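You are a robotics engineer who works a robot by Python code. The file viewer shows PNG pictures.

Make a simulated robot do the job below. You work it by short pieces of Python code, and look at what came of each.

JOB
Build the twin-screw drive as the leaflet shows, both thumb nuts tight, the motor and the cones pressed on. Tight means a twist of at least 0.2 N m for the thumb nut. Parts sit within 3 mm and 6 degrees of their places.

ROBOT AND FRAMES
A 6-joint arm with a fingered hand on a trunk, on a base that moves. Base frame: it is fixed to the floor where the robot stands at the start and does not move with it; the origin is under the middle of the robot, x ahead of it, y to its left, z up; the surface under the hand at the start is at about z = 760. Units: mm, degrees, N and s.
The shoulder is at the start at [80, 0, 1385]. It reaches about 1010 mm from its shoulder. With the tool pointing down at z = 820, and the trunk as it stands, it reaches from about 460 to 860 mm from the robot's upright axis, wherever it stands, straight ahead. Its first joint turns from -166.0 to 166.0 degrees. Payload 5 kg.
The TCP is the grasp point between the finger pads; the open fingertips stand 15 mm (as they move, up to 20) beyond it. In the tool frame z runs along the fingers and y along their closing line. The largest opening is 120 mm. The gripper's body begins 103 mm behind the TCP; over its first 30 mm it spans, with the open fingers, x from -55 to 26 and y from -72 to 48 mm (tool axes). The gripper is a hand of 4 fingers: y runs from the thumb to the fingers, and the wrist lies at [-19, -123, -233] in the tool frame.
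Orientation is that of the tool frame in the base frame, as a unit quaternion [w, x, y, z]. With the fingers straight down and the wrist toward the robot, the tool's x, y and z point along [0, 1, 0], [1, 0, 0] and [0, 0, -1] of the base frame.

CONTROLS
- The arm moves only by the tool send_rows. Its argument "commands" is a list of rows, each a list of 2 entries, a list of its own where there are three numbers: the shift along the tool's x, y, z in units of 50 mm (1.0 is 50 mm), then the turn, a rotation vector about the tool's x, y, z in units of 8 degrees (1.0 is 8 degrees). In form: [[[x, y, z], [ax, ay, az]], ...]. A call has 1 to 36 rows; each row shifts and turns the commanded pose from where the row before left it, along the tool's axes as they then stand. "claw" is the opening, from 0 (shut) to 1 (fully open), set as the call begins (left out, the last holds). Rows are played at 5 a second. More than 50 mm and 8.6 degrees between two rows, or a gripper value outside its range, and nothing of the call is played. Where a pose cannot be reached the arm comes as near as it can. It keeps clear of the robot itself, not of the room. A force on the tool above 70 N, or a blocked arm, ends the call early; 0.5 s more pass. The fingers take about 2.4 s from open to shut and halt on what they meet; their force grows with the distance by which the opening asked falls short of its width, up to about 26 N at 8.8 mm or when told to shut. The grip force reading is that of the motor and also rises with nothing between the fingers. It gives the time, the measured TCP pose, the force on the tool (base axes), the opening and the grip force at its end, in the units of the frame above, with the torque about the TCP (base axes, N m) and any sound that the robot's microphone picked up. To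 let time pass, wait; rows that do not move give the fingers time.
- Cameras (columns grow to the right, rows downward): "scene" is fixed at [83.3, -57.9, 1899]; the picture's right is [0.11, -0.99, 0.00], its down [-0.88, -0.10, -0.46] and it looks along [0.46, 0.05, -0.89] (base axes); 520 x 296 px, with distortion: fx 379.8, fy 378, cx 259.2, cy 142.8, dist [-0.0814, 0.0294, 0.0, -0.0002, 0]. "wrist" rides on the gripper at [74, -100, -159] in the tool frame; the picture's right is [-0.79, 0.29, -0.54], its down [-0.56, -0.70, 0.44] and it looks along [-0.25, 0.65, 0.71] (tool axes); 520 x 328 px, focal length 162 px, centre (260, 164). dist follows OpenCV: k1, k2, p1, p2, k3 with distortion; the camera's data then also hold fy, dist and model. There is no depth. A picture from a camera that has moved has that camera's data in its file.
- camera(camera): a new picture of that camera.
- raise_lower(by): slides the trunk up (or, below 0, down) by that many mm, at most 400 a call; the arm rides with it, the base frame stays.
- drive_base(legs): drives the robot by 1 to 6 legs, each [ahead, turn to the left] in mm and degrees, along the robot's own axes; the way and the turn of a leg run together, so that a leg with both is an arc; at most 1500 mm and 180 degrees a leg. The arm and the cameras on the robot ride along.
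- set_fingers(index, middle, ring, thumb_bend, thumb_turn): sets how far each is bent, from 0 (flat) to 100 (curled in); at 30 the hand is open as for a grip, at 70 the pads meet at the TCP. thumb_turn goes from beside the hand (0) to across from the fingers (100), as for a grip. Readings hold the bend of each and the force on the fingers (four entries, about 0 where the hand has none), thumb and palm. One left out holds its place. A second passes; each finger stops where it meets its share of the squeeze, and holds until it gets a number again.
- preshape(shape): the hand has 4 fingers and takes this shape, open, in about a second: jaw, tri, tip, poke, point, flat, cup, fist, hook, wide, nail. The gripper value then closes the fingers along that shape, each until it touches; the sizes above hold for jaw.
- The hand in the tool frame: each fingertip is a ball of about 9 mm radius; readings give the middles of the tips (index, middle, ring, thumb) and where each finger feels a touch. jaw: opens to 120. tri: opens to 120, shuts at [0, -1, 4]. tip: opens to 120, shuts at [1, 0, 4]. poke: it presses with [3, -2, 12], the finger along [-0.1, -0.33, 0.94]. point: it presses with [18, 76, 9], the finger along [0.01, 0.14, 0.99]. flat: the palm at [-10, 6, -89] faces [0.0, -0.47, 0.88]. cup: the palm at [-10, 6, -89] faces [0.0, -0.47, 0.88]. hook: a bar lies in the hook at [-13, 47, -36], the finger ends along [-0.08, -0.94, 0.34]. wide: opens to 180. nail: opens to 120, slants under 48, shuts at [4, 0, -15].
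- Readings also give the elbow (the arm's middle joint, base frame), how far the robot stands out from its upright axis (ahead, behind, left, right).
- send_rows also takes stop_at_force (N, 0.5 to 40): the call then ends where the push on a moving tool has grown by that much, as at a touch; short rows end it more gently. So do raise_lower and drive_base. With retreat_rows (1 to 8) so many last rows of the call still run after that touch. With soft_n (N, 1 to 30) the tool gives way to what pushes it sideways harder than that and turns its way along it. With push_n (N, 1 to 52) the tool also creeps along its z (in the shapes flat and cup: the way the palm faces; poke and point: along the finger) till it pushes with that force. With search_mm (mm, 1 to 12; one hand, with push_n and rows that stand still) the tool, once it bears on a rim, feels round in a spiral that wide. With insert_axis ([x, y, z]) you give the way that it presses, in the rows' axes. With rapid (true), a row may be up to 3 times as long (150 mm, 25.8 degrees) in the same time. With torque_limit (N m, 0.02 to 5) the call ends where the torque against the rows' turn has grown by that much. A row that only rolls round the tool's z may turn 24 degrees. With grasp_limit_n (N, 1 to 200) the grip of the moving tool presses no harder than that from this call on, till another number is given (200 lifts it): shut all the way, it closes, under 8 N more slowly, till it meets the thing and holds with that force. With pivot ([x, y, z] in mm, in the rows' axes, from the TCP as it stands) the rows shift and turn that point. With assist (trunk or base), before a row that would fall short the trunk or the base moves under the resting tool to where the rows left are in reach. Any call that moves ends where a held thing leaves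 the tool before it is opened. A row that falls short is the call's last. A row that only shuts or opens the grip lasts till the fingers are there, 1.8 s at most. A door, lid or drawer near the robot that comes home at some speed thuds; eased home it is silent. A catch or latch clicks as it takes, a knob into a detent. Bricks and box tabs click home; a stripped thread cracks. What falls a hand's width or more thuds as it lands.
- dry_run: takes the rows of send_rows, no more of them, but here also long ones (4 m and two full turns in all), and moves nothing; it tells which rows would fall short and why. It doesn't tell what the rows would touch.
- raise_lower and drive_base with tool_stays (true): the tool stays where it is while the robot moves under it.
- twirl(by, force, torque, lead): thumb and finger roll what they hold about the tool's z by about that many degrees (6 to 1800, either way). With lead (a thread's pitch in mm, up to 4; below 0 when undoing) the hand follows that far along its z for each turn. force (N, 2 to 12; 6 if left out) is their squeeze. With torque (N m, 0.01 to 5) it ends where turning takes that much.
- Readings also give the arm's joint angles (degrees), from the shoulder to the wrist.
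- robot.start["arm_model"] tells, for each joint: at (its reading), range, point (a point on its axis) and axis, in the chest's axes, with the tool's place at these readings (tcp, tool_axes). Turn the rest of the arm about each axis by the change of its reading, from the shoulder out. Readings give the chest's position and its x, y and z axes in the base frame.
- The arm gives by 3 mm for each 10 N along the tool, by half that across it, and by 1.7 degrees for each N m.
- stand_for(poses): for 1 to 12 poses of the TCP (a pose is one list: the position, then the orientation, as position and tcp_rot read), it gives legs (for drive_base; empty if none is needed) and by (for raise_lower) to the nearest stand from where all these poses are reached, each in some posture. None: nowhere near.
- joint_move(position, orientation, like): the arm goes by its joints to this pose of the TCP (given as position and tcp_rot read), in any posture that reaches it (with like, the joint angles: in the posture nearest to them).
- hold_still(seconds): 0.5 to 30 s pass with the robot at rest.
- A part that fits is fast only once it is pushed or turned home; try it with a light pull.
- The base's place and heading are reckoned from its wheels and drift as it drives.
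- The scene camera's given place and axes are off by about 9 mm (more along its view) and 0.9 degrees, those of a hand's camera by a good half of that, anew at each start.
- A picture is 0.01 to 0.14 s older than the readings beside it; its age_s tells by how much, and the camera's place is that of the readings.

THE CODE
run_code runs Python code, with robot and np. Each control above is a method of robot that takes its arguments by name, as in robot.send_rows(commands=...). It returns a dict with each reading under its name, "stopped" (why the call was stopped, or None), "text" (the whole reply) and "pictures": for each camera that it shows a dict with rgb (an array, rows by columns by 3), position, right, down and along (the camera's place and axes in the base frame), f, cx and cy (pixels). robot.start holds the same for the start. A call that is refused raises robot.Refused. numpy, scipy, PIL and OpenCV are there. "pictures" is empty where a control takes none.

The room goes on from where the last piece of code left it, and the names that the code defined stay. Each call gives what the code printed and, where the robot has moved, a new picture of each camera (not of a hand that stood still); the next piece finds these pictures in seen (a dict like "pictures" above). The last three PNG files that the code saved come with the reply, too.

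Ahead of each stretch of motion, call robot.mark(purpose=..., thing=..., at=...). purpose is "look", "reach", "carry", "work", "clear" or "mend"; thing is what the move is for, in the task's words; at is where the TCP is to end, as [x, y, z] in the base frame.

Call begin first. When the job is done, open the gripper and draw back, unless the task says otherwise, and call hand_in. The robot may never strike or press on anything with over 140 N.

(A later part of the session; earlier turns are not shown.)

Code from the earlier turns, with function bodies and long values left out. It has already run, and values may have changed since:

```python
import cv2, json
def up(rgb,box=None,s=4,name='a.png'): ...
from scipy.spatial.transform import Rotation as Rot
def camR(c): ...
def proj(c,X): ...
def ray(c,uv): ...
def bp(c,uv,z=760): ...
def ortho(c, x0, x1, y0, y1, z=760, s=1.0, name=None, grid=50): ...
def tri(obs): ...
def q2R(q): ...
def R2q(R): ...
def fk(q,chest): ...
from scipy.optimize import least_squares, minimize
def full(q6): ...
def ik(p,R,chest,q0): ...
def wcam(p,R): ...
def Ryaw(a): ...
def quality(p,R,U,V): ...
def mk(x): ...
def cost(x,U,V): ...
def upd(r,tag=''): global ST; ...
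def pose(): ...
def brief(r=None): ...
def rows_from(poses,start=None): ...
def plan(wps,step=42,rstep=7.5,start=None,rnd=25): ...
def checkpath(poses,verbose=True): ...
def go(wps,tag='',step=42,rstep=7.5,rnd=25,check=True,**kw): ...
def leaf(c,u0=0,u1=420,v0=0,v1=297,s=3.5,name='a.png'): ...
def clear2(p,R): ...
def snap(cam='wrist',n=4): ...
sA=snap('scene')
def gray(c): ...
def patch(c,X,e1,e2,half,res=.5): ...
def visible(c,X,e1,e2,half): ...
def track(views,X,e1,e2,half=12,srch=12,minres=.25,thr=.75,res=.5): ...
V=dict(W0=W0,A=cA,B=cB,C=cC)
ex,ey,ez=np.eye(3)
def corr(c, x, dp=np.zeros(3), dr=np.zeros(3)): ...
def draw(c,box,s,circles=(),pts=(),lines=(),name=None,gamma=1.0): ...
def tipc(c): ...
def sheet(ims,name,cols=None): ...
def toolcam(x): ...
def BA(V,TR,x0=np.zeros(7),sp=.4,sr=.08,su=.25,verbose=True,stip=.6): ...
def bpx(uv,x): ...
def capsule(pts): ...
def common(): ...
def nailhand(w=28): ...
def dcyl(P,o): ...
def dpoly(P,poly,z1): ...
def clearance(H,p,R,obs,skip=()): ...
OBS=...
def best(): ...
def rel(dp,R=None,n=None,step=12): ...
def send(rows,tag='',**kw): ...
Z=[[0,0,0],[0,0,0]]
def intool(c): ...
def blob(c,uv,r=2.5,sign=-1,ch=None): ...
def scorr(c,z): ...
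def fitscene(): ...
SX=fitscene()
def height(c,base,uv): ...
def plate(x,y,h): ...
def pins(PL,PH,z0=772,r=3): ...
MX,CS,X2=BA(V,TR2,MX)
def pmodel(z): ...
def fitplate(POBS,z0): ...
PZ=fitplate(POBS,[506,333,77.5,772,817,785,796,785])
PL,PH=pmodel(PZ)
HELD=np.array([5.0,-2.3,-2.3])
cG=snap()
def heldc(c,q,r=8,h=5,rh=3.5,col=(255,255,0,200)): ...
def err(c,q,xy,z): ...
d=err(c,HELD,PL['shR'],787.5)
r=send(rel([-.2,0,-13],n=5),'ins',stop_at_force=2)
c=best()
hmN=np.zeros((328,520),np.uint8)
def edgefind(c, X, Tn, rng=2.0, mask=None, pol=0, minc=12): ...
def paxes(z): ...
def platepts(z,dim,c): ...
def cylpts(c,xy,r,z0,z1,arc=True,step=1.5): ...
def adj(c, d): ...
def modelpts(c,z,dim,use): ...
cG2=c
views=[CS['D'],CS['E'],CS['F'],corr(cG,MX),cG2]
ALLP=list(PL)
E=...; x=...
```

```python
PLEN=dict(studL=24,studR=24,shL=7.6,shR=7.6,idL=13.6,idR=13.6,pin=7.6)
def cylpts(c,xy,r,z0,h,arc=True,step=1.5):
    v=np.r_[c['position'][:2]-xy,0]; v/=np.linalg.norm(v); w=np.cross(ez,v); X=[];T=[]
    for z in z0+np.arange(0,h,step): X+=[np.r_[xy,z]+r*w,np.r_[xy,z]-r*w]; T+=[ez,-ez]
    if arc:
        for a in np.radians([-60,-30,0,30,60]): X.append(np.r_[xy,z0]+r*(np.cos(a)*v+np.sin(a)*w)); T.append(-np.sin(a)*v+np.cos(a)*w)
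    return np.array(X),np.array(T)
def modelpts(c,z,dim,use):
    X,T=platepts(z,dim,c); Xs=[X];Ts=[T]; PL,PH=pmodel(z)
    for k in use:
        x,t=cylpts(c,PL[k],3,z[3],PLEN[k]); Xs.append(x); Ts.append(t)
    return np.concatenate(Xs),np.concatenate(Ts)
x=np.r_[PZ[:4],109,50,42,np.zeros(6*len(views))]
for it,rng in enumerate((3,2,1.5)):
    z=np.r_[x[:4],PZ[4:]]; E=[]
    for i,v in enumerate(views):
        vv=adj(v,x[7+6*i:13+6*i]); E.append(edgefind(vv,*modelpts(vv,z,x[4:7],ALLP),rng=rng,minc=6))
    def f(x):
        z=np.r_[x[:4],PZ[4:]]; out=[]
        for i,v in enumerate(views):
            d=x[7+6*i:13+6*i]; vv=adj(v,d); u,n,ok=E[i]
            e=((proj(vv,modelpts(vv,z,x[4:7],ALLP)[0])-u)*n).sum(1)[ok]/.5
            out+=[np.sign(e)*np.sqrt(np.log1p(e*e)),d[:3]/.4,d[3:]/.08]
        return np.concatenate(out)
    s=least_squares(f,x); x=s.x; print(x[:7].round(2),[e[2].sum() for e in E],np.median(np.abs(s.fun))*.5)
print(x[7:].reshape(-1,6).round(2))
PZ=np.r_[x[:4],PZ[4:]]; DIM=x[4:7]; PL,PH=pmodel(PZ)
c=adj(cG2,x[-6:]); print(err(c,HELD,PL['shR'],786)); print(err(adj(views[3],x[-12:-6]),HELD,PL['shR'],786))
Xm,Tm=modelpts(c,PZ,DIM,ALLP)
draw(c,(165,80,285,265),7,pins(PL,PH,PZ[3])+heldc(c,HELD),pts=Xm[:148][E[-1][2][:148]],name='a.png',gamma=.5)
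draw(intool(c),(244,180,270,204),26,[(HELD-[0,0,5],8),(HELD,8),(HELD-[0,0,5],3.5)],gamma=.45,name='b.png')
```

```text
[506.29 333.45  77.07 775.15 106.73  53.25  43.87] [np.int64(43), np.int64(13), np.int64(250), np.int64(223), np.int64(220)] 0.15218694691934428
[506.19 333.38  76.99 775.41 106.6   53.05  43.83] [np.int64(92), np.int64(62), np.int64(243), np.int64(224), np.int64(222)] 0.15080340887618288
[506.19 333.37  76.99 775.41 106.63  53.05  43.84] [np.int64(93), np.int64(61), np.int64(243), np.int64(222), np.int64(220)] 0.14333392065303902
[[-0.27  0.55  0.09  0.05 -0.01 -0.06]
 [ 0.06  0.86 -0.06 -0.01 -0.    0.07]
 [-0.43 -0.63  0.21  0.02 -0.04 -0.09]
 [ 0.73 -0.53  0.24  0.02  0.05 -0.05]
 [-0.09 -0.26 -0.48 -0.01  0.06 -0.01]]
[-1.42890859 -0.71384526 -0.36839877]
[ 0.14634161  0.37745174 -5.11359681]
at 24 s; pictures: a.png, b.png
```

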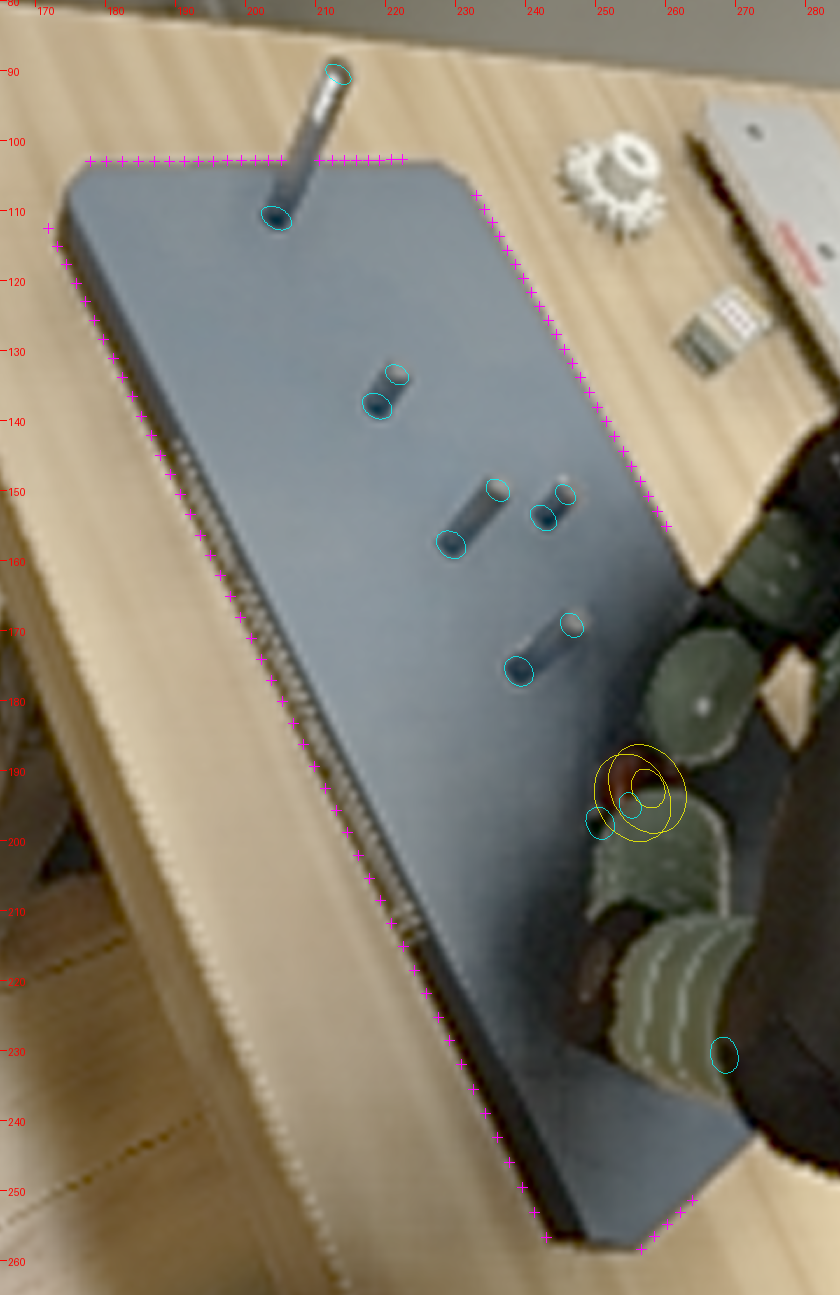

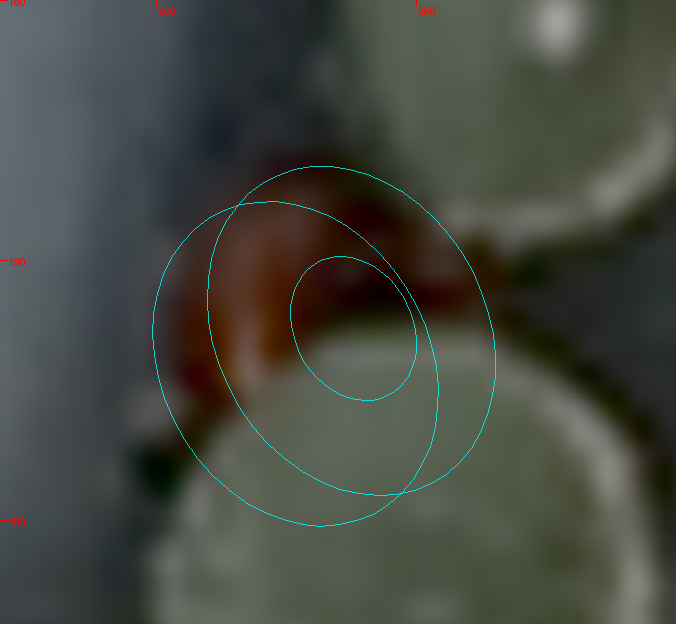

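```python
def edgefind(c,X,Tn,Out,pol,rng=2.0,mask=None,minc=6):
    # Out: outward 3D direction; pol=+1 brighter outside, -1 darker outside, 0 either
    u=proj(c,X); t=proj(c,X+.5*Tn)-u; t/=np.linalg.norm(t,axis=1)[:,None]+1e-9; n=np.c_[t[:,1],-t[:,0]]
    n*=np.sign(((proj(c,X+.5*Out)-u)*n).sum(1))[:,None]
    s=np.arange(-rng-1,rng+1.01,.25); rgb=np.asarray(c['rgb'],np.float32)
    prof=0
    for w in(-.6,0,.6):
        q=(u[:,None]+s[None,:,None]*n[:,None]+w*t[:,None]).astype(np.float32)-.5
        prof=prof+cv2.remap(rgb,q[...,0],q[...,1],cv2.INTER_CUBIC).mean(2)/3
    g=prof[:,4:]-prof[:,:-4]; ss=s[2:-2]; pol=np.broadcast_to(pol,len(u))[:,None]
    ga=np.where(pol==0,np.abs(g),np.maximum(pol*g,0))
    ga2=ga*np.exp(-ss**2/(2*(rng*1.2)**2)); i=np.clip(ga2.argmax(1),1,len(ss)-2); k=np.arange(len(u))
    den=ga[k,i-1]-2*ga[k,i]+ga[k,i+1]; off=ss[i]+.25*np.clip(.5*(ga[k,i-1]-ga[k,i+1])/np.where(den==0,-1,den),-1,1)
    ok=(ga[k,i]>minc)&(np.abs(off)<rng)&(u>3).all(1)&(u[:,0]<516)&(u[:,1]<324)
    m=hmN if mask is None else mask
    ui=np.clip(u,0,[519,327]).astype(int); ok&=m[ui[:,1],ui[:,0]]==0
    return u+off[:,None]*n,n,ok
def platepts(z,dim,c):
    o,a,b=paxes(z); L,Bk,Fr=dim; X=[];T=[];O=[]
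    for s in np.arange(-96,97,4.):
        X+=[o+s*a+Bk*b+z[3]*ez,o+s*a-Fr*b+z[3]*ez]; T+=[a,a]; O+=[b,-b]
    for s in np.arange(-30,43,3.):
        X+=[o+L*a+s*b+z[3]*ez,o-L*a+s*b+z[3]*ez]; T+=[b,b]; O+=[a,-a]
    X,T,O=map(np.array,(X,T,O)); v=c['position']-X; fa=(v*O).sum(1)/np.linalg.norm(v,axis=1)
    return X,T,O,np.where(fa>.05,-1,1)
def cylpts(c,xy,r,z0,h,arc=True,step=1.5,pol=1):
    v=np.r_[c['position'][:2]-xy,0]; v/=np.linalg.norm(v); w=np.cross(ez,v); X=[];T=[];O=[]
    for z in z0+np.arange(0,h,step): X+=[np.r_[xy,z]+r*w,np.r_[xy,z]-r*w]; T+=[ez,ez]; O+=[w,-w]
    if arc:
        for a in np.radians([-60,-30,0,30,60]): e=np.cos(a)*v+np.sin(a)*w; X.append(np.r_[xy,z0]+r*e); T.append(np.cross(ez,e)); O.append(e)
    return np.array(X),np.array(T),np.array(O),np.full(len(X),pol)
def modelpts(c,z,dim,use):
    PL,PH=pmodel(z); parts=[platepts(z,dim,c)]+[cylpts(c,PL[k],3,z[3],PLEN[k]) for k in use]
    return [np.concatenate(p) for p in zip(*parts)]
def jointfit(views,uses,x0):
    x=np.r_[x0,np.zeros(6*len(views))]
    for it,rng in enumerate((2.5,2,1.5)):
        z=np.r_[x[:4],PZ[4:]]; E=[]
        for i,v in enumerate(views):
            vv=adj(v,x[7+6*i:13+6*i]); E.append(edgefind(vv,*modelpts(vv,z,x[4:7],uses[i]),rng=rng))
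        def f(x):
            z=np.r_[x[:4],PZ[4:]]; out=[]
            for i,v in enumerate(views):
                d=x[7+6*i:13+6*i]; vv=adj(v,d); u,n,ok=E[i]
                e=((proj(vv,modelpts(vv,z,x[4:7],uses[i])[0])-u)*n).sum(1)[ok]/.5
                out+=[np.sign(e)*np.sqrt(np.log1p(e*e)),d[:3]/.4,d[3:]/.08]
            return np.concatenate(out)
        s=least_squares(f,x); x=s.x
    print(x[:7].round(2),[int(e[2].sum()) for e in E],np.median(np.abs(s.fun))*.5); print(x[7:].reshape(-1,6).round(2))
    return x,E
x,E=jointfit(views,[ALLP]*5,[506.4,333.8,77.1,774,107,53.5,40])
PZ=np.r_[x[:4],PZ[4:]]; DIM=x[4:7]; PL,PH=pmodel(PZ)
c=adj(cG2,x[-6:]); print(err(c,HELD,PL['shR'],786)); print(err(adj(views[3],x[-12:-6]),HELD,PL['shR'],786))
Xm=modelpts(c,PZ,DIM,ALLP)[0]
draw(c,(165,80,285,265),7,pins(PL,PH,PZ[3])+heldc(c,HELD),pts=Xm[:148][E[-1][2][:148]],name='a.png',gamma=.5)
```

```text
[506.4  333.45  77.2  774.97 106.76  53.62  38.32] [57, 20, 243, 220, 219] 0.11705392668277434
[[-0.27  0.68 -0.08  0.02 -0.01 -0.09]
 [ 0.08  0.58 -0.04 -0.01 -0.   -0.05]
 [ 0.09 -0.51  0.3  -0.03 -0.03  0.05]
 [ 0.5  -0.5   0.27 -0.    0.   -0.03]
 [-0.39 -0.25 -0.45 -0.02 -0.   -0.  ]]
[-0.74332259 -0.68560701 -0.38668772]
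[ 0.75507409  0.39265543 -5.1367387 ]
at 24 s; pictures: a.png
```

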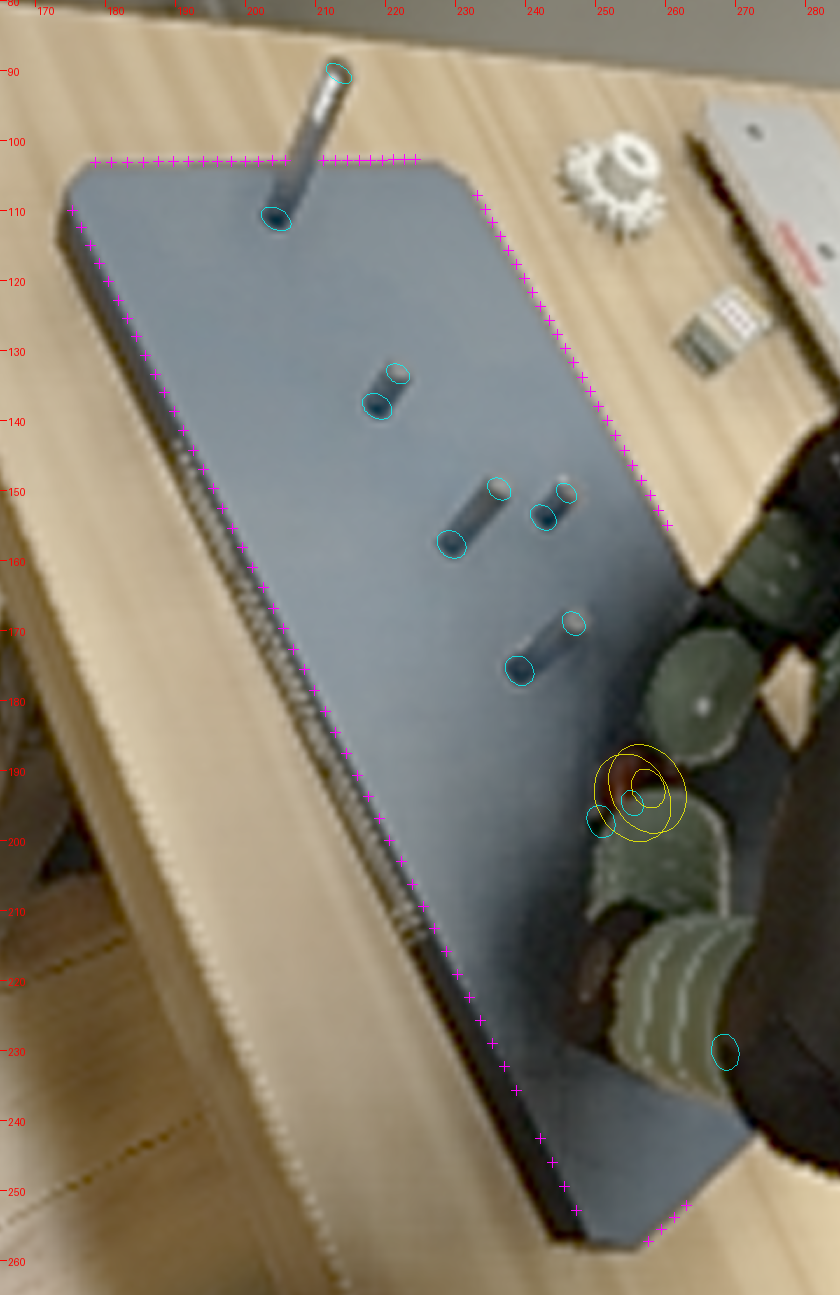

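```python
def refine(c,use=None,z=None,mask=None,sp=.45,verbose=False,extra=None):
    z=PZ if z is None else z; use=ALLP if use is None else use; d=np.zeros(6)
    for rng in (2,1.5):
        vv=adj(c,d); M=modelpts(vv,z,DIM,use); u,n,ok=edgefind(vv,*M,rng=rng,mask=mask)
        def f(d):
            e=((proj(adj(c,d),M[0])-u)*n).sum(1)[ok]/.4
            return np.r_[np.sign(e)*np.sqrt(np.log1p(e*e)),d[:3]/sp,d[3:]/.08]
        s=least_squares(f,d); d=s.x
    print('refine',d.round(2),int(ok.sum()),'med px',round(float(np.median(np.abs(s.fun)))*.4,2))
    return adj(c,d)
pm,Rm=pose(); d=np.array([-.8,-.65,0])
rows=rows_from([(pm+d,Rm),(pm+d,Rm)]+[(pm+d+[0,0,-k],Rm) for k in(2,4.5,7,9.5,12)])
r=send(rows,'ins',stop_at_force=2.5); print(r['touch'],r['finger forces'],r['fingertips'])
c=refine(best()); print(err(c,HELD,PL['shR'],774.5))
draw(c,(235,170,275,215),20,pins(PL,PH,774.5)+heldc(c,HELD),name='a.png',gamma=.45)
```

```text
t 25.5 p [501.  285.4 772.5] ypr [22.2  0.4  0.4] F [-0.2, 0.1, 0.1] M [0.01, 0.01, 0.03] w 8.1 gf 4.7 stop None
[[4.6, 5.7, -7.4], None, None, [3.5, -10.1, -8.0]] [3.7, 0.1, 0.1, 0.0, 3.7, 0.0] [[6.5, 12.1, -15.2], [-12.0, -3.0, -66.0], [-33.0, -5.9, -75.5], [3.2, -16.3, -17.0]]
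refine [-0.46 -0.25  0.71  0.01 -0.01  0.07] 214 med px 0.12
[-0.20775092 -0.18585244 -0.7306821 ]
at 25 s; pictures: scene, wrist, a.png
```

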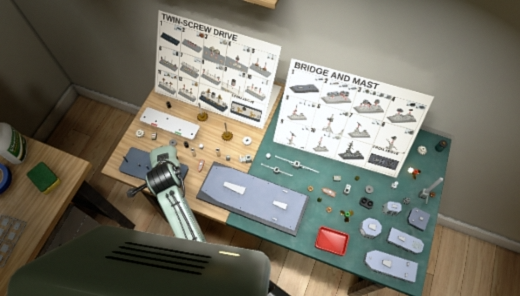

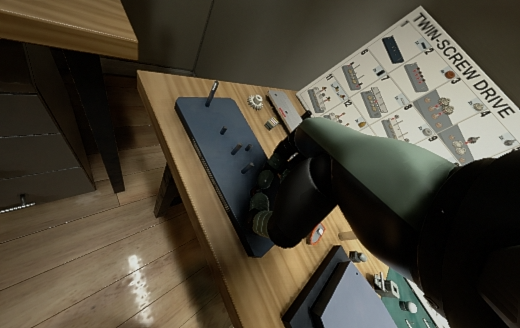

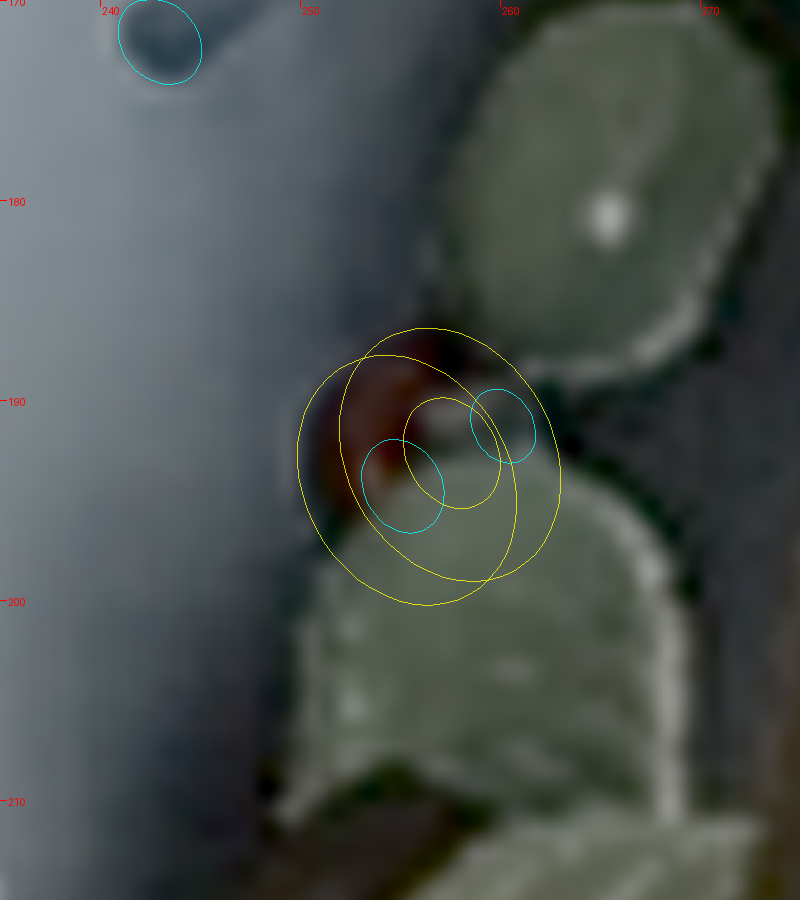

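```python
W=CS['W0']; A_=CS['A']; B_=CS['B']
print(tri([(W,(209.3,242.6)),(B_,(378.9,273.1))]), tri([(W,(218.9,280.6)),(B_,(401.6,279.6))]))
sA=dict(sA)
print('scene w2',blob(sA,(311,189.5),2.5,1,[1,0,-1]),'w3',blob(sA,(329,209.4),2.5,1,[1,0,-1]))
sheet([ortho(scorr(sA,SX),380,640,-400,-100,z=762,s=3,grid=20),ortho(W,380,640,-400,-100,z=762,s=3,grid=20)],'a.png')
sheet([ortho(A_,380,640,-400,-100,z=762,s=3,grid=20),ortho(B_,380,640,-400,-100,z=762,s=3,grid=20)],'b.png')
```

```text
(array([ 504.02937318, -177.25636005,  764.2195538 ]), [array([-0.12,  0.1 ]), array([-0.1 , -0.07])]) (array([ 441.19130795, -237.82530857,  764.75690548]), [array([-0.12,  0.12]), array([-0.1 , -0.06])])
scene w2 [310.57141029 188.87544126] w3 [329.11436174 209.52068268]
at 25 s; pictures: a.png, b.png
```

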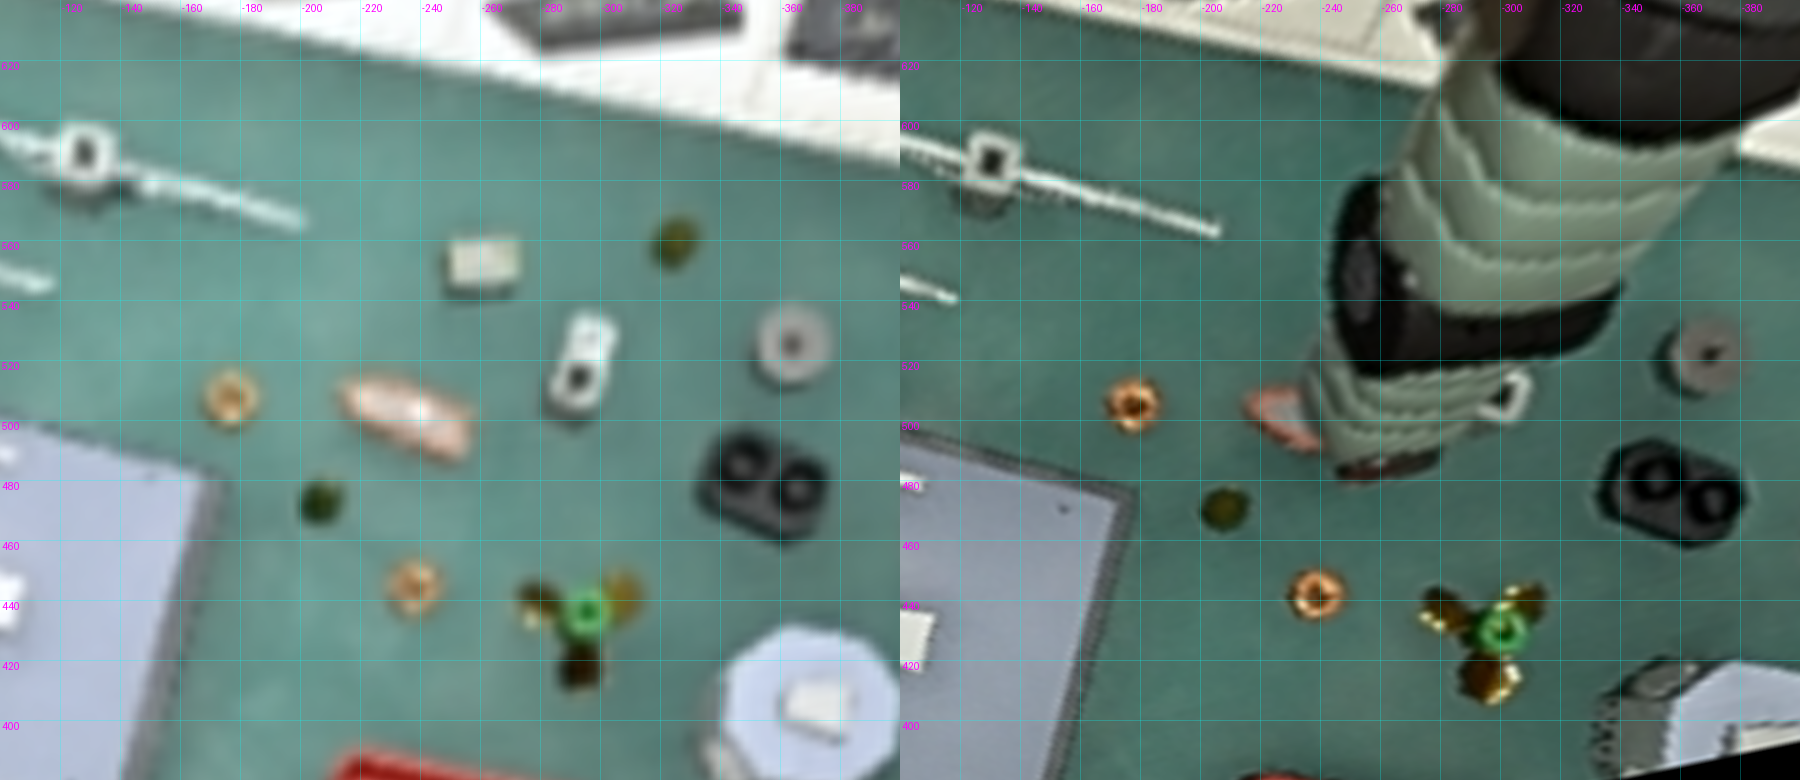

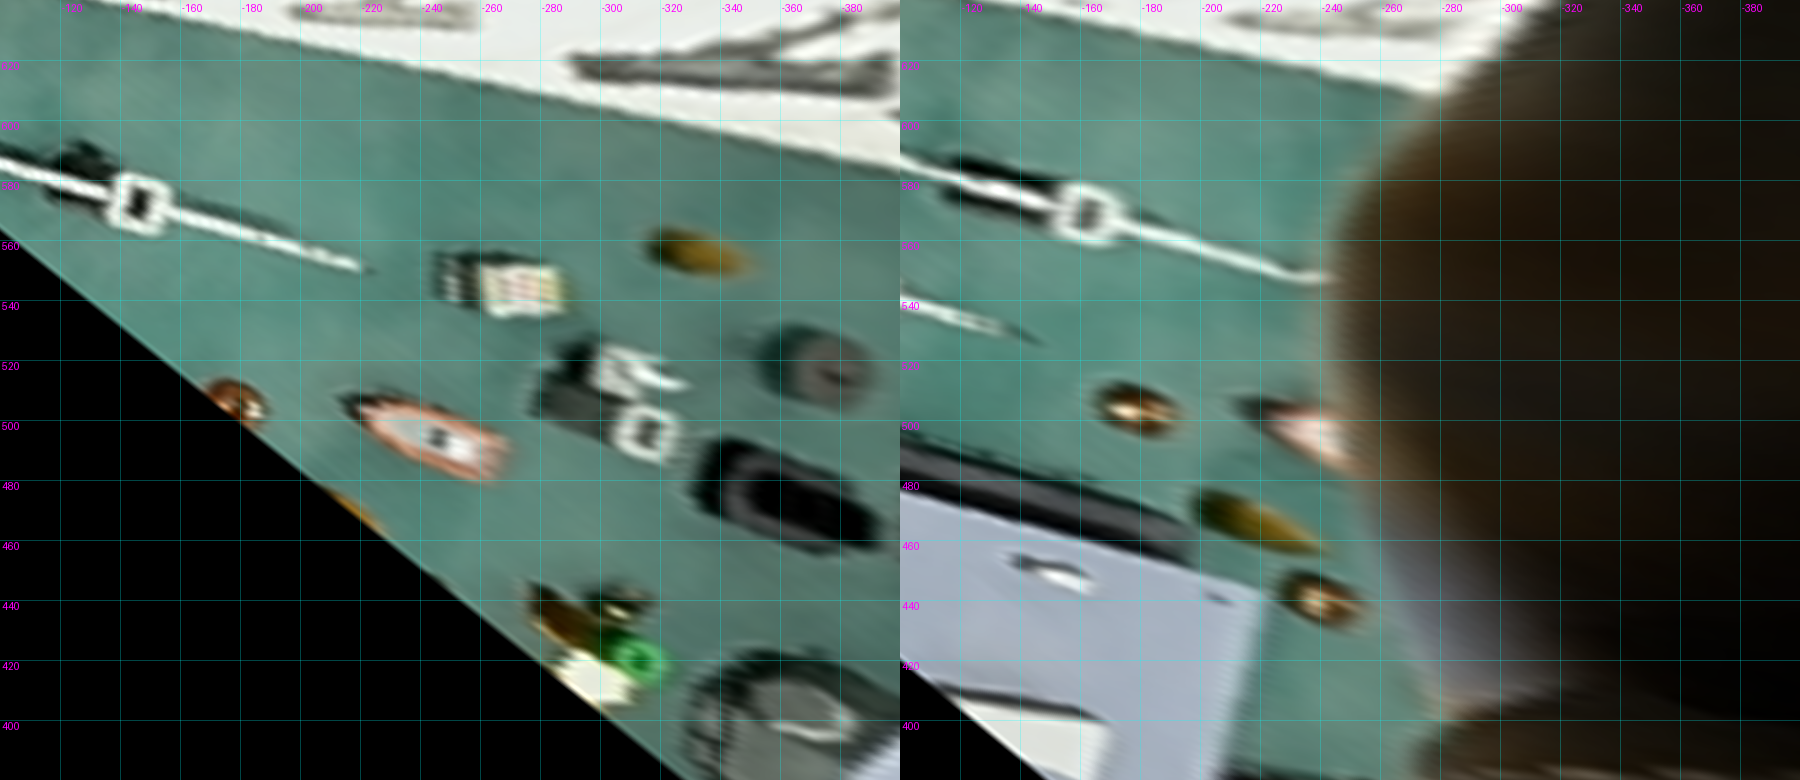

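```python
PN=np.array([4.3,-1.2,0])
w2=np.array([504,-177.3,762.]); w3=np.array([441.2,-237.8,762.])
pm,Rm=pose(); R=Ryaw(-58); p=w3+[0,0,63]-R@PN
wps=[(pm+[0,0,75],Rm),(np.array([500,50,865.]),Ryaw(-15)),(p+[5,25,25],R),(p,R)]
ps=plan(wps,rnd=30); checkpath(ps); print(len(ps))
robot.mark(purpose='clear',thing='washer',at=(pm+[0,0,40]).tolist())
r=send([Z],'open',claw=26/120); print(r['fingertips'])
robot.mark(purpose='reach',thing='washer',at=(p-[0,0,68]).tolist())
r=go(wps,'H',rnd=30)
cH=snap(); V['H']=cH; sH=snap('scene'); c=corr(cH,MX)
up(cH['rgb'],(100,100,360,328),5.5,'a.png'); ortho(c,340,640,-400,-100,z=762,s=4,grid=20,name='b.png')
draw(scorr(sH,SX),(115,140,195,195),11,[(np.r_[PL['shR'],779],8)],name='c.png')
```

```text
ik worst 0.0 end q [ 28.  -8.   0. 118. -18. -78.  29.] elbow [ 63.   9. 976.] min elbow z 975
17
t 26.9 p [501.1 285.4 772.7] ypr [22.2  0.3  0.4] F [-0.1, 0.0, -0.1] M [-0.02, -0.01, 0.01] w 26.4 gf 0.0 stop None
[[4.5, 21.9, -14.6], [-12.3, -4.9, -56.2], [-33.5, -7.6, -66.1], [3.0, -23.2, -16.5]]
t 30.7 p [ 435.4 -240.6  825.8] ypr [-58.   -0.1  -0.1] F [0.6, -0.3, -0.1] M [0.02, -0.01, 0.01] w 26.4 gf 0.0 stop None
at 31 s; pictures: scene, wrist, a.png, b.png, c.png
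```

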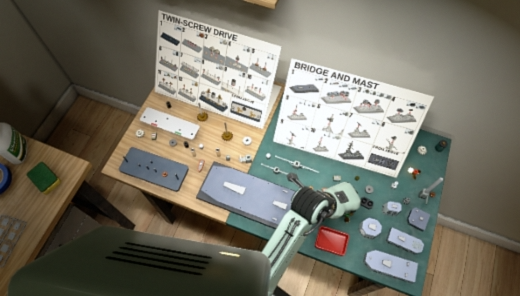

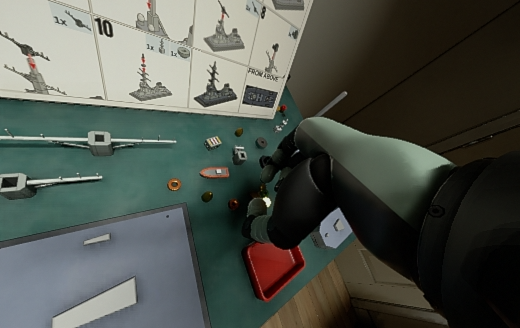

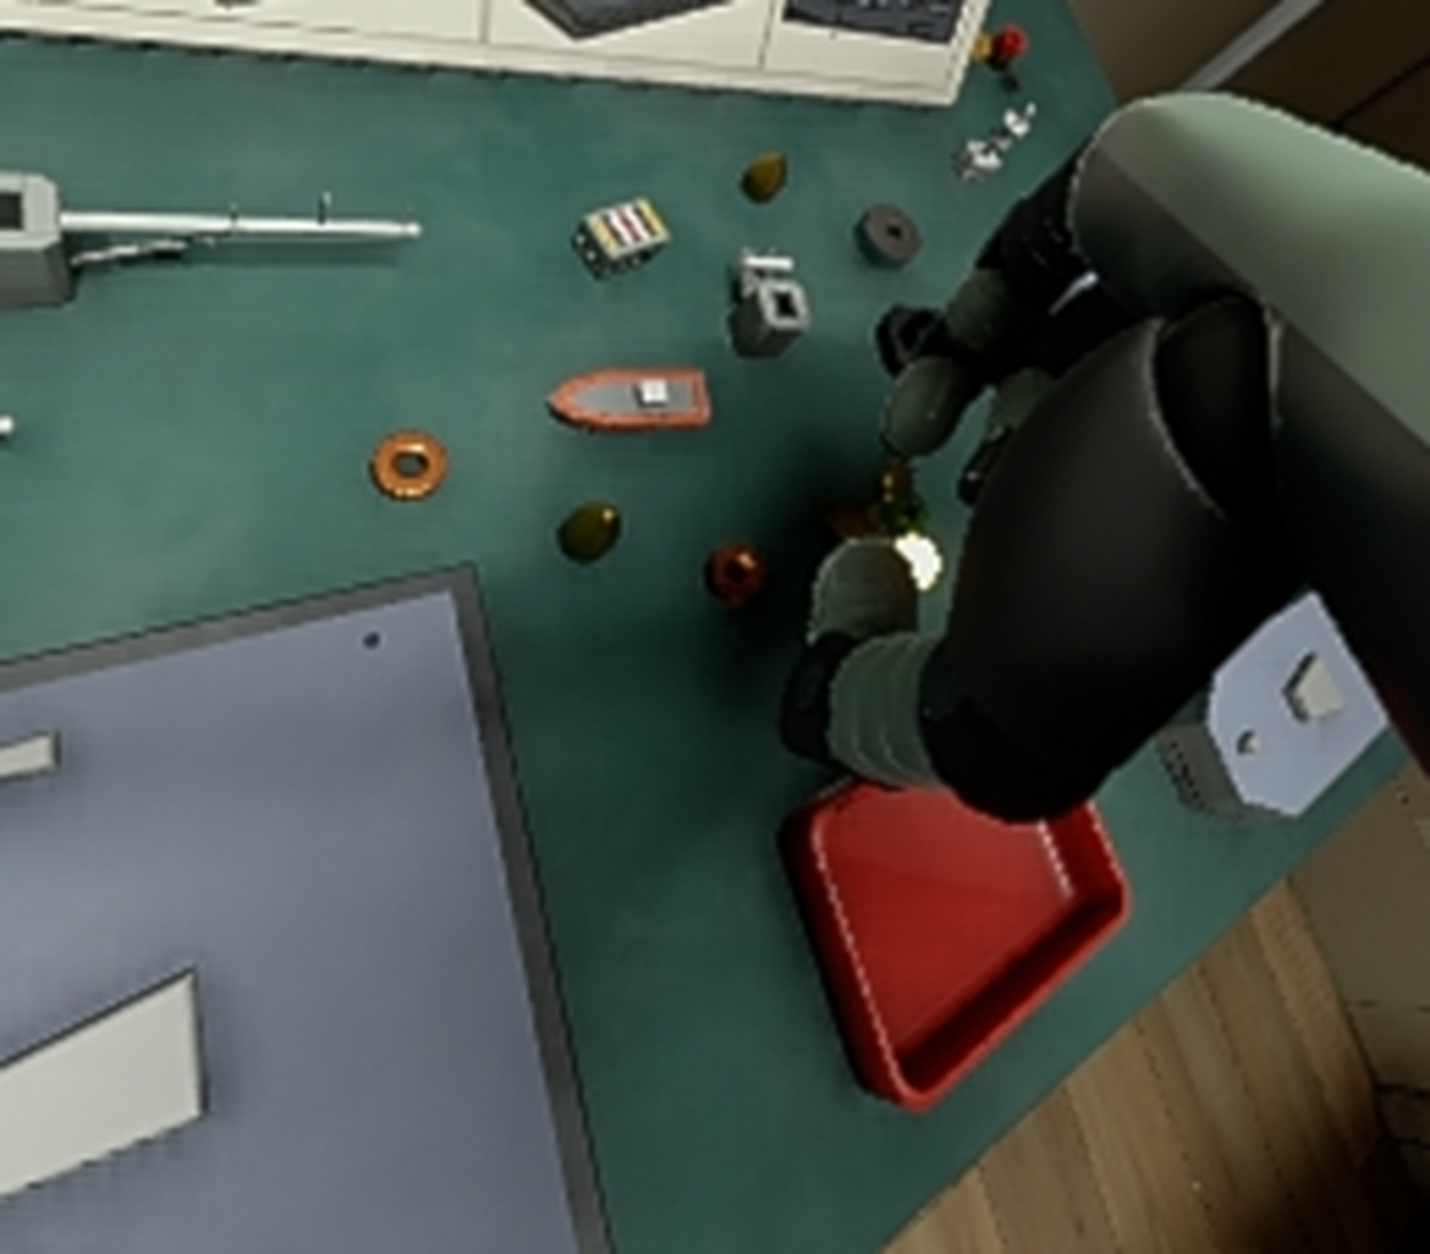

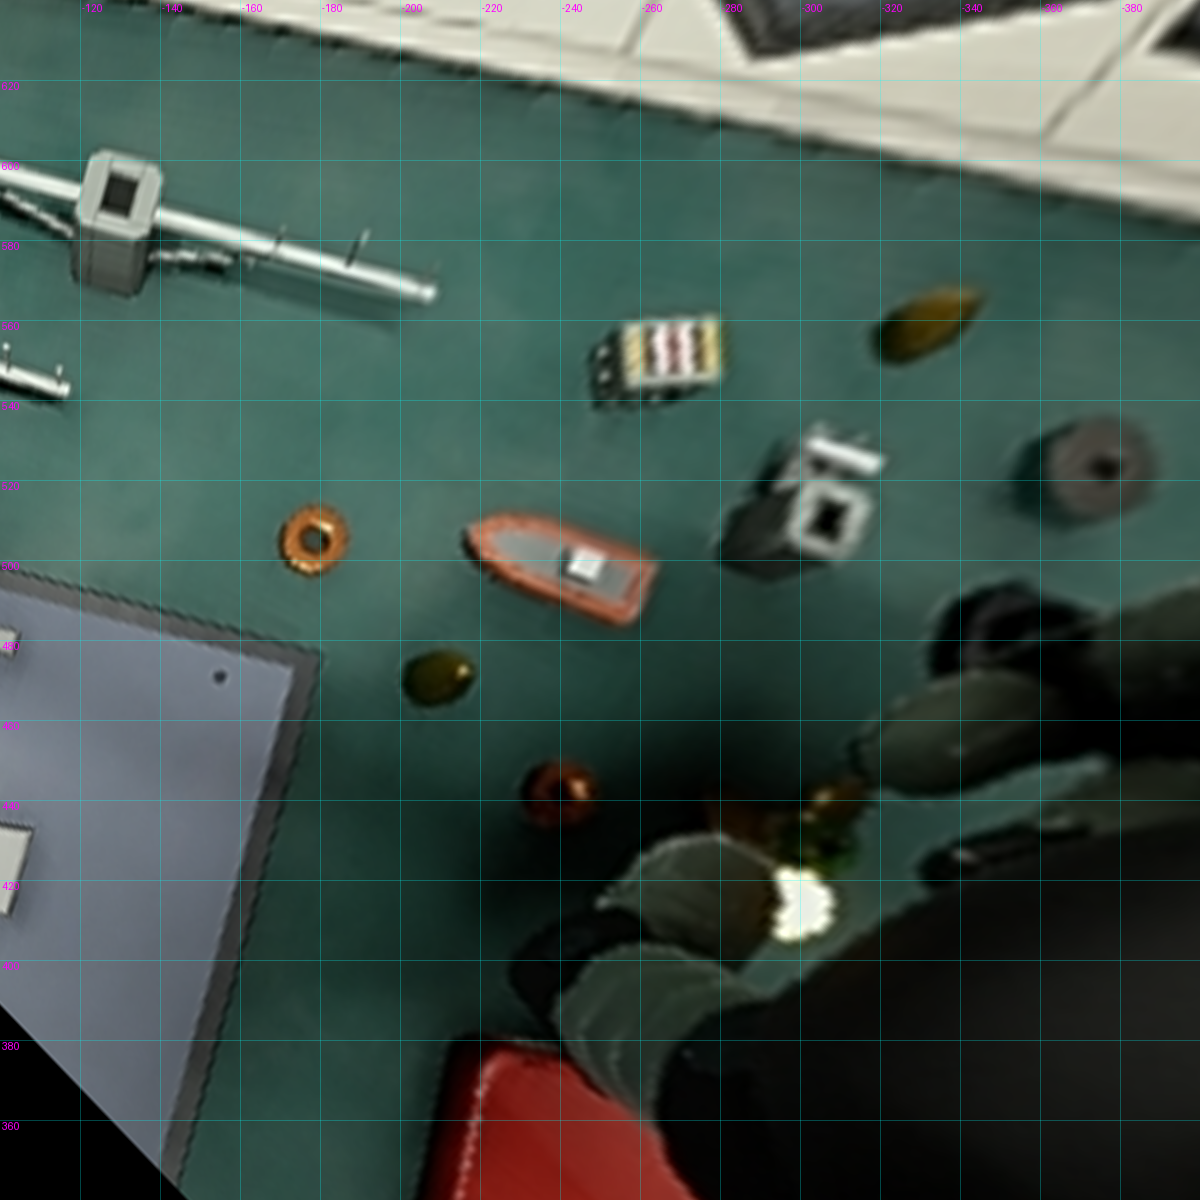

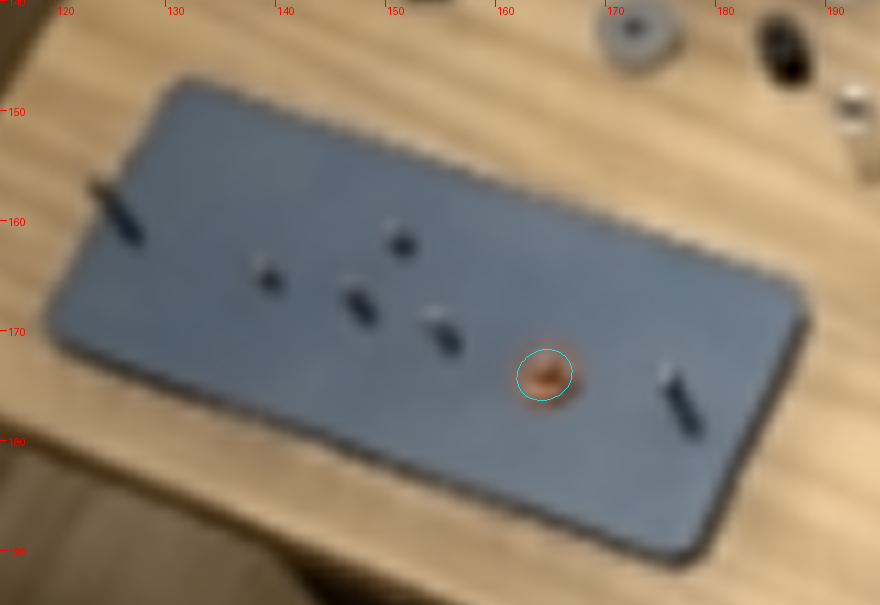

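```python
Hc=corr(cH,MX)
def un(c,x,y,z=762): return proj(c,np.array([x,y,z],float))   # ortho reading -> pixel
for n,obs in dict(deckcorner=[(Hc,(182.2,207.3)),(B_,un(B_,443,-220))],dot=[(Hc,(167.6,216.2)),(B_,un(B_,440.5,-206)),(W,(193.6,253.3))],
  slab=[(Hc,(185.5,202.7)),(B_,un(B_,455,-197))],cone1=[(Hc,(212.3,192.8)),(B_,un(B_,457,-242))],cone2=[(Hc,(242.7,128.6)),(A_,un(A_,551,-349))],
  cabin=[(Hc,(218.5,171.3)),(A_,un(A_,492,-252))],boattip=[(Hc,(200.2,173.3)),(A_,un(A_,504,-219))],yardend=[(Hc,(175.5,141.8)),(A_,un(A_,551,-218)),(W,(227.8,225.5))],
  green=[(W,(238.4,295.5)),(A_,un(A_,420,-313))],nut2=[(Hc,(262.2,142.2)),(A_,un(A_,515,-378)),(W,(269.5,264.5))],
  w2=[(Hc,(174.4,184.4)),(W,(209.3,242.6)),(B_,(378.9,273.1))],w3=[(Hc,(233.6,204)),(W,(218.9,280.6)),(B_,(401.6,279.6))],
  coll=[(Hc,(242.2,155.3)),(A_,un(A_,495,-316))]).items():
    X,e=tri(obs); print(n,X.round(1),np.abs(e).max())
draw(Hc,(160,165,280,225),12,[(w2,8),(w2+[0,0,5],8),(w3,8),(w3+[0,0,5],8)],name='a.png',gamma=.55)
```

```text
deckcorner [ 468.  -165.   792.7] 0.81
dot [ 466.5 -148.4  794.4] 0.61
slab [ 470.2 -172.4  778.5] 3.71
cone1 [ 469.8 -210.7  778.7] 0.24
cone2 [ 556.3 -328.9  777. ] 0.34
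cabin [ 496.9 -240.2  771.6] 0.16
boattip [ 505.7 -215.4  765.4] 0.12
yardend [ 557.2 -200.   779. ] 0.31
green [ 429.6 -293.6  776. ] 0.31
nut2 [ 519.5 -362.9  772.1] 0.12
w2 [ 504.2 -177.4  764.3] 0.31
w3 [ 441.4 -237.9  764.8] 0.32
coll [ 504.8 -289.5  781.6] 0.04
at 31 s; pictures: a.png
```

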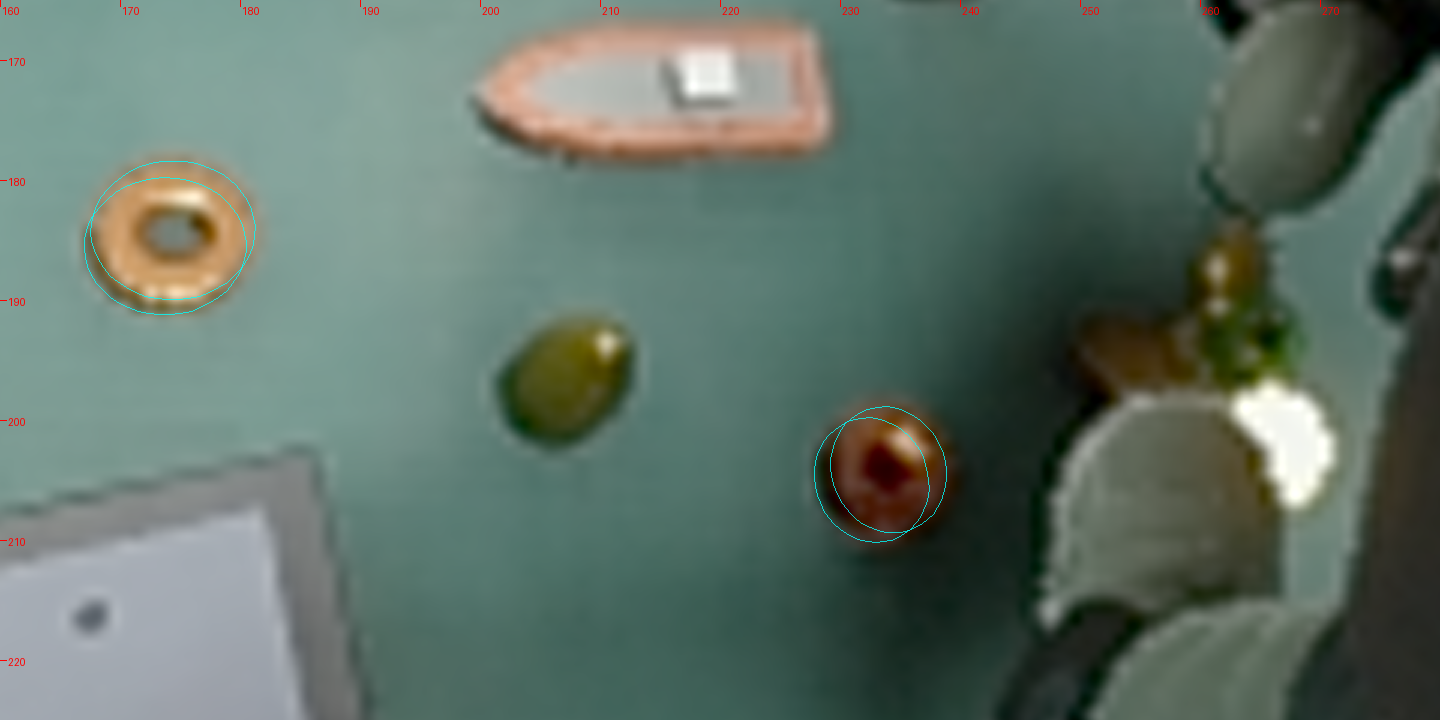

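```python
def polyH(c,uvs,z): return ([bp(c,u,z)[:2] for u in uvs],z)
OBS.update(slab=polyH(Hc,[(185.8,202.5),(211,328),(0,328),(0,240)],777),deck=polyH(Hc,[(182.2,207.3),(205,328),(0,328),(0,247)],794),
 cone1=(469.8,-207.5,7,772),cone1t=(469.8,-207.5,4,780),cone2=(555,-324,7,780),boat=polyH(Hc,[(199.4,173.3),(207,167),(228,167),(229.5,177.8),(207,178.5)],767.5),cabin=(497,-240,5,773),
 yard=([(555,-202),(561,-202),(601,-52),(595,-52)],783),yardm=(579,-126,11,784),yardp=(562,-182,3,790),ghub=(430,-293.6,7.5,778),gb1=(437,-278,9,772),gb2=(438,-307,9,772),gb3=(414,-294,9,772),
 tray=([(383,-210),(368,-298),(300,-285),(316,-197)],780),coll=(505,-289.5,11,783),box=(547,-257,13,776),nut2=(519.5,-362.9,13,773),fun=(474,-352,22,785))
print(OBS['slab'][0][0],OBS['deck'][0][0])
H=nailhand(26)
def Rypr(y,tx=0,ty=0): return Ryaw(y)@Rot.from_euler('xy',[tx,ty],degrees=True).as_matrix()
for n,w in(('w3',w3),('w2',w2)):
    print(n)
    for yaw in range(-135,100,10):
        o=[]
        for ty in(0,-12):
            R=Rypr(yaw,0,ty); o.append(clearance(H,w-R@np.array([4.3,-1.2,-5.5]),R,OBS)[:2])
        print(yaw,o)
```

```text
[ 474.16418823 -175.79217847] [ 468.52095153 -165.10982019]
w3
-135 [[(-12.2, 'cone1t'), (-5.4, 'cone1')], [(-11.2, 'cone1t'), (-5.2, 'cone1')]]
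-125 [[(-6.6, 'cone1t'), (-4.6, 'cone1')], [(-10.0, 'cone1t'), (-5.0, 'cone1')]]
-115 [[(-1.5, 'gb1'), (-0.5, 'cone1')], [(-3.5, 'gb1'), (-3.0, 'cone1t')]]
-105 [[(-4.1, 'gb1'), (0.9, 'ghub')], [(-5.1, 'gb1'), (0.3, 'ghub')]]
-95 [[(-5.0, 'gb1'), (1.3, 'ghub')], [(-5.0, 'gb1'), (3.0, 'ghub')]]
-85 [[(-4.0, 'gb1'), (5.0, 'ghub')], [(-3.0, 'gb1'), (8.3, 'ghub')]]
-75 [[(-1.2, 'gb1'), (8.9, 'ghub')], [(1.1, 'gb1'), (13.5, 'ghub')]]
-65 [[(3.4, 'gb1'), (9.4, 'ghub')], [(6.1, 'gb1'), (15.5, 'ghub')]]
-55 [[(8.3, 'gb1'), (10.2, 'ghub')], [(10.9, 'gb1'), (13.5, 'boat')]]
-45 [[(10.0, 'ghub'), (10.2, 'gb1')], [(8.7, 'boat'), (13.6, 'coll')]]
-35 [[(7.1, 'boat'), (7.1, 'tray')], [(4.9, 'boat'), (9.3, 'tray')]]
-25 [[(4.4, 'tray'), (4.5, 'boat')], [(3.9, 'boat'), (5.4, 'tray')]]
-15 [[(3.2, 'tray'), (4.3, 'boat')], [(3.6, 'tray'), (4.2, 'boat')]]
-5 [[(3.5, 'tray'), (4.9, 'boat')], [(3.1, 'tray'), (4.7, 'cabin')]]
5 [[(5.1, 'tray'), (5.6, 'cabin')], [(4.0, 'tray'), (6.7, 'boat')]]
15 [[(7.0, 'cone1'), (8.1, 'boat')], [(3.9, 'cone1'), (5.0, 'cone1t')]]
25 [[(1.9, 'cone1'), (2.2, 'cone1t')], [(-1.8, 'cone1t'), (-0.8, 'cone1')]]
35 [[(-4.5, 'cone1t'), (-1.9, 'cone1')], [(-8.2, 'cone1t'), (-3.3, 'cone1')]]
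45 [[(-8.5, 'cone1t'), (-3.4, 'cone1')], [(-8.9, 'cone1t'), (-3.7, 'cone1')]]
55 [[(-7.1, 'cone1t'), (-2.8, 'cone1')], [(-3.5, 'cone1t'), (-1.8, 'cone1')]]
65 [[(-4.4, 'gb1'), (-4.2, 'ghub')], [(-2.4, 'gb1'), (-0.9, 'gb3')]]
75 [[(-8.0, 'ghub'), (-5.8, 'gb1')], [(-7.0, 'ghub'), (-5.5, 'gb1')]]
85 [[(-6.0, 'ghub'), (-5.8, 'gb1')], [(-7.8, 'ghub'), (-5.8, 'gb1')]]
95 [[(-5.0, 'gb1'), (0.7, 'ghub')], [(-5.7, 'gb1'), (-2.7, 'ghub')]]
w2
-135 [[(-6.2, 'cone1t'), (-5.6, 'deck')], [(-4.2, 'cone1t'), (-1.1, 'cone1')]]
-125 [[(-5.2, 'deck'), (-1.7, 'cone1t')], [(1.9, 'cone1t'), (2.3, 'cone1')]]
-115 [[(-4.9, 'deck'), (3.8, 'cone1t')], [(4.4, 'deck'), (5.0, 'boat')]]
-105 [[(-0.5, 'deck'), (3.7, 'cone1t')], [(2.7, 'boat'), (6.4, 'deck')]]
-95 [[(2.1, 'boat'), (5.4, 'deck')], [(1.1, 'boat'), (10.0, 'deck')]]
-85 [[(0.1, 'slab'), (1.3, 'boat')], [(1.8, 'boat'), (3.6, 'slab')]]
-75 [[(-6.3, 'slab'), (-1.0, 'deck')], [(-3.7, 'slab'), (3.9, 'deck')]]
-65 [[(-8.5, 'slab'), (-7.9, 'deck')], [(-7.8, 'slab'), (-3.1, 'deck')]]
-55 [[(-12.8, 'deck'), (-10.0, 'slab')], [(-9.7, 'deck'), (-9.2, 'slab')]]
-45 [[(-17.3, 'deck'), (-10.2, 'slab')], [(-14.8, 'deck'), (-10.0, 'slab')]]
-35 [[(-19.3, 'deck'), (-10.8, 'slab')], [(-18.6, 'deck'), (-10.8, 'slab')]]
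-25 [[(-15.5, 'deck'), (-10.8, 'slab')], [(-18.8, 'deck'), (-10.8, 'slab')]]
-15 [[(-10.8, 'slab'), (-7.3, 'deck')], [(-12.6, 'deck'), (-10.8, 'slab')]]
-5 [[(-8.7, 'slab'), (-2.3, 'yardp')], [(-10.8, 'slab'), (-5.1, 'deck')]]
5 [[(-3.7, 'slab'), (1.2, 'yardp')], [(-6.4, 'slab'), (3.3, 'deck')]]
15 [[(1.3, 'slab'), (2.8, 'cone1')], [(-1.4, 'slab'), (5.9, 'cone1')]]
25 [[(-3.5, 'cone1t'), (-2.6, 'cone1')], [(-0.2, 'cone1'), (0.2, 'cone1t')]]
35 [[(-11.1, 'cone1t'), (-4.5, 'cone1')], [(-7.5, 'cone1t'), (-4.0, 'cone1')]]
45 [[(-10.0, 'cone1t'), (-4.2, 'cone1')], [(-11.4, 'cone1t'), (-4.6, 'cone1')]]
55 [[(-2.3, 'cone1t'), (-1.7, 'cone1')], [(-6.0, 'cone1t'), (-3.6, 'cone1')]]
65 [[(2.8, 'boat'), (4.0, 'cone1')], [(1.0, 'cone1'), (1.7, 'cone1t')]]
75 [[(0.6, 'boat'), (2.7, 'cabin')], [(1.3, 'boat'), (4.5, 'cabin')]]
85 [[(-0.4, 'boat'), (1.9, 'cabin')], [(-0.0, 'boat'), (1.6, 'cabin')]]
95 [[(-0.1, 'boat'), (5.6, 'cabin')], [(-0.6, 'boat'), (1.7, 'deck')]]
at 31 s; pictures: none, as the robot has not moved
```

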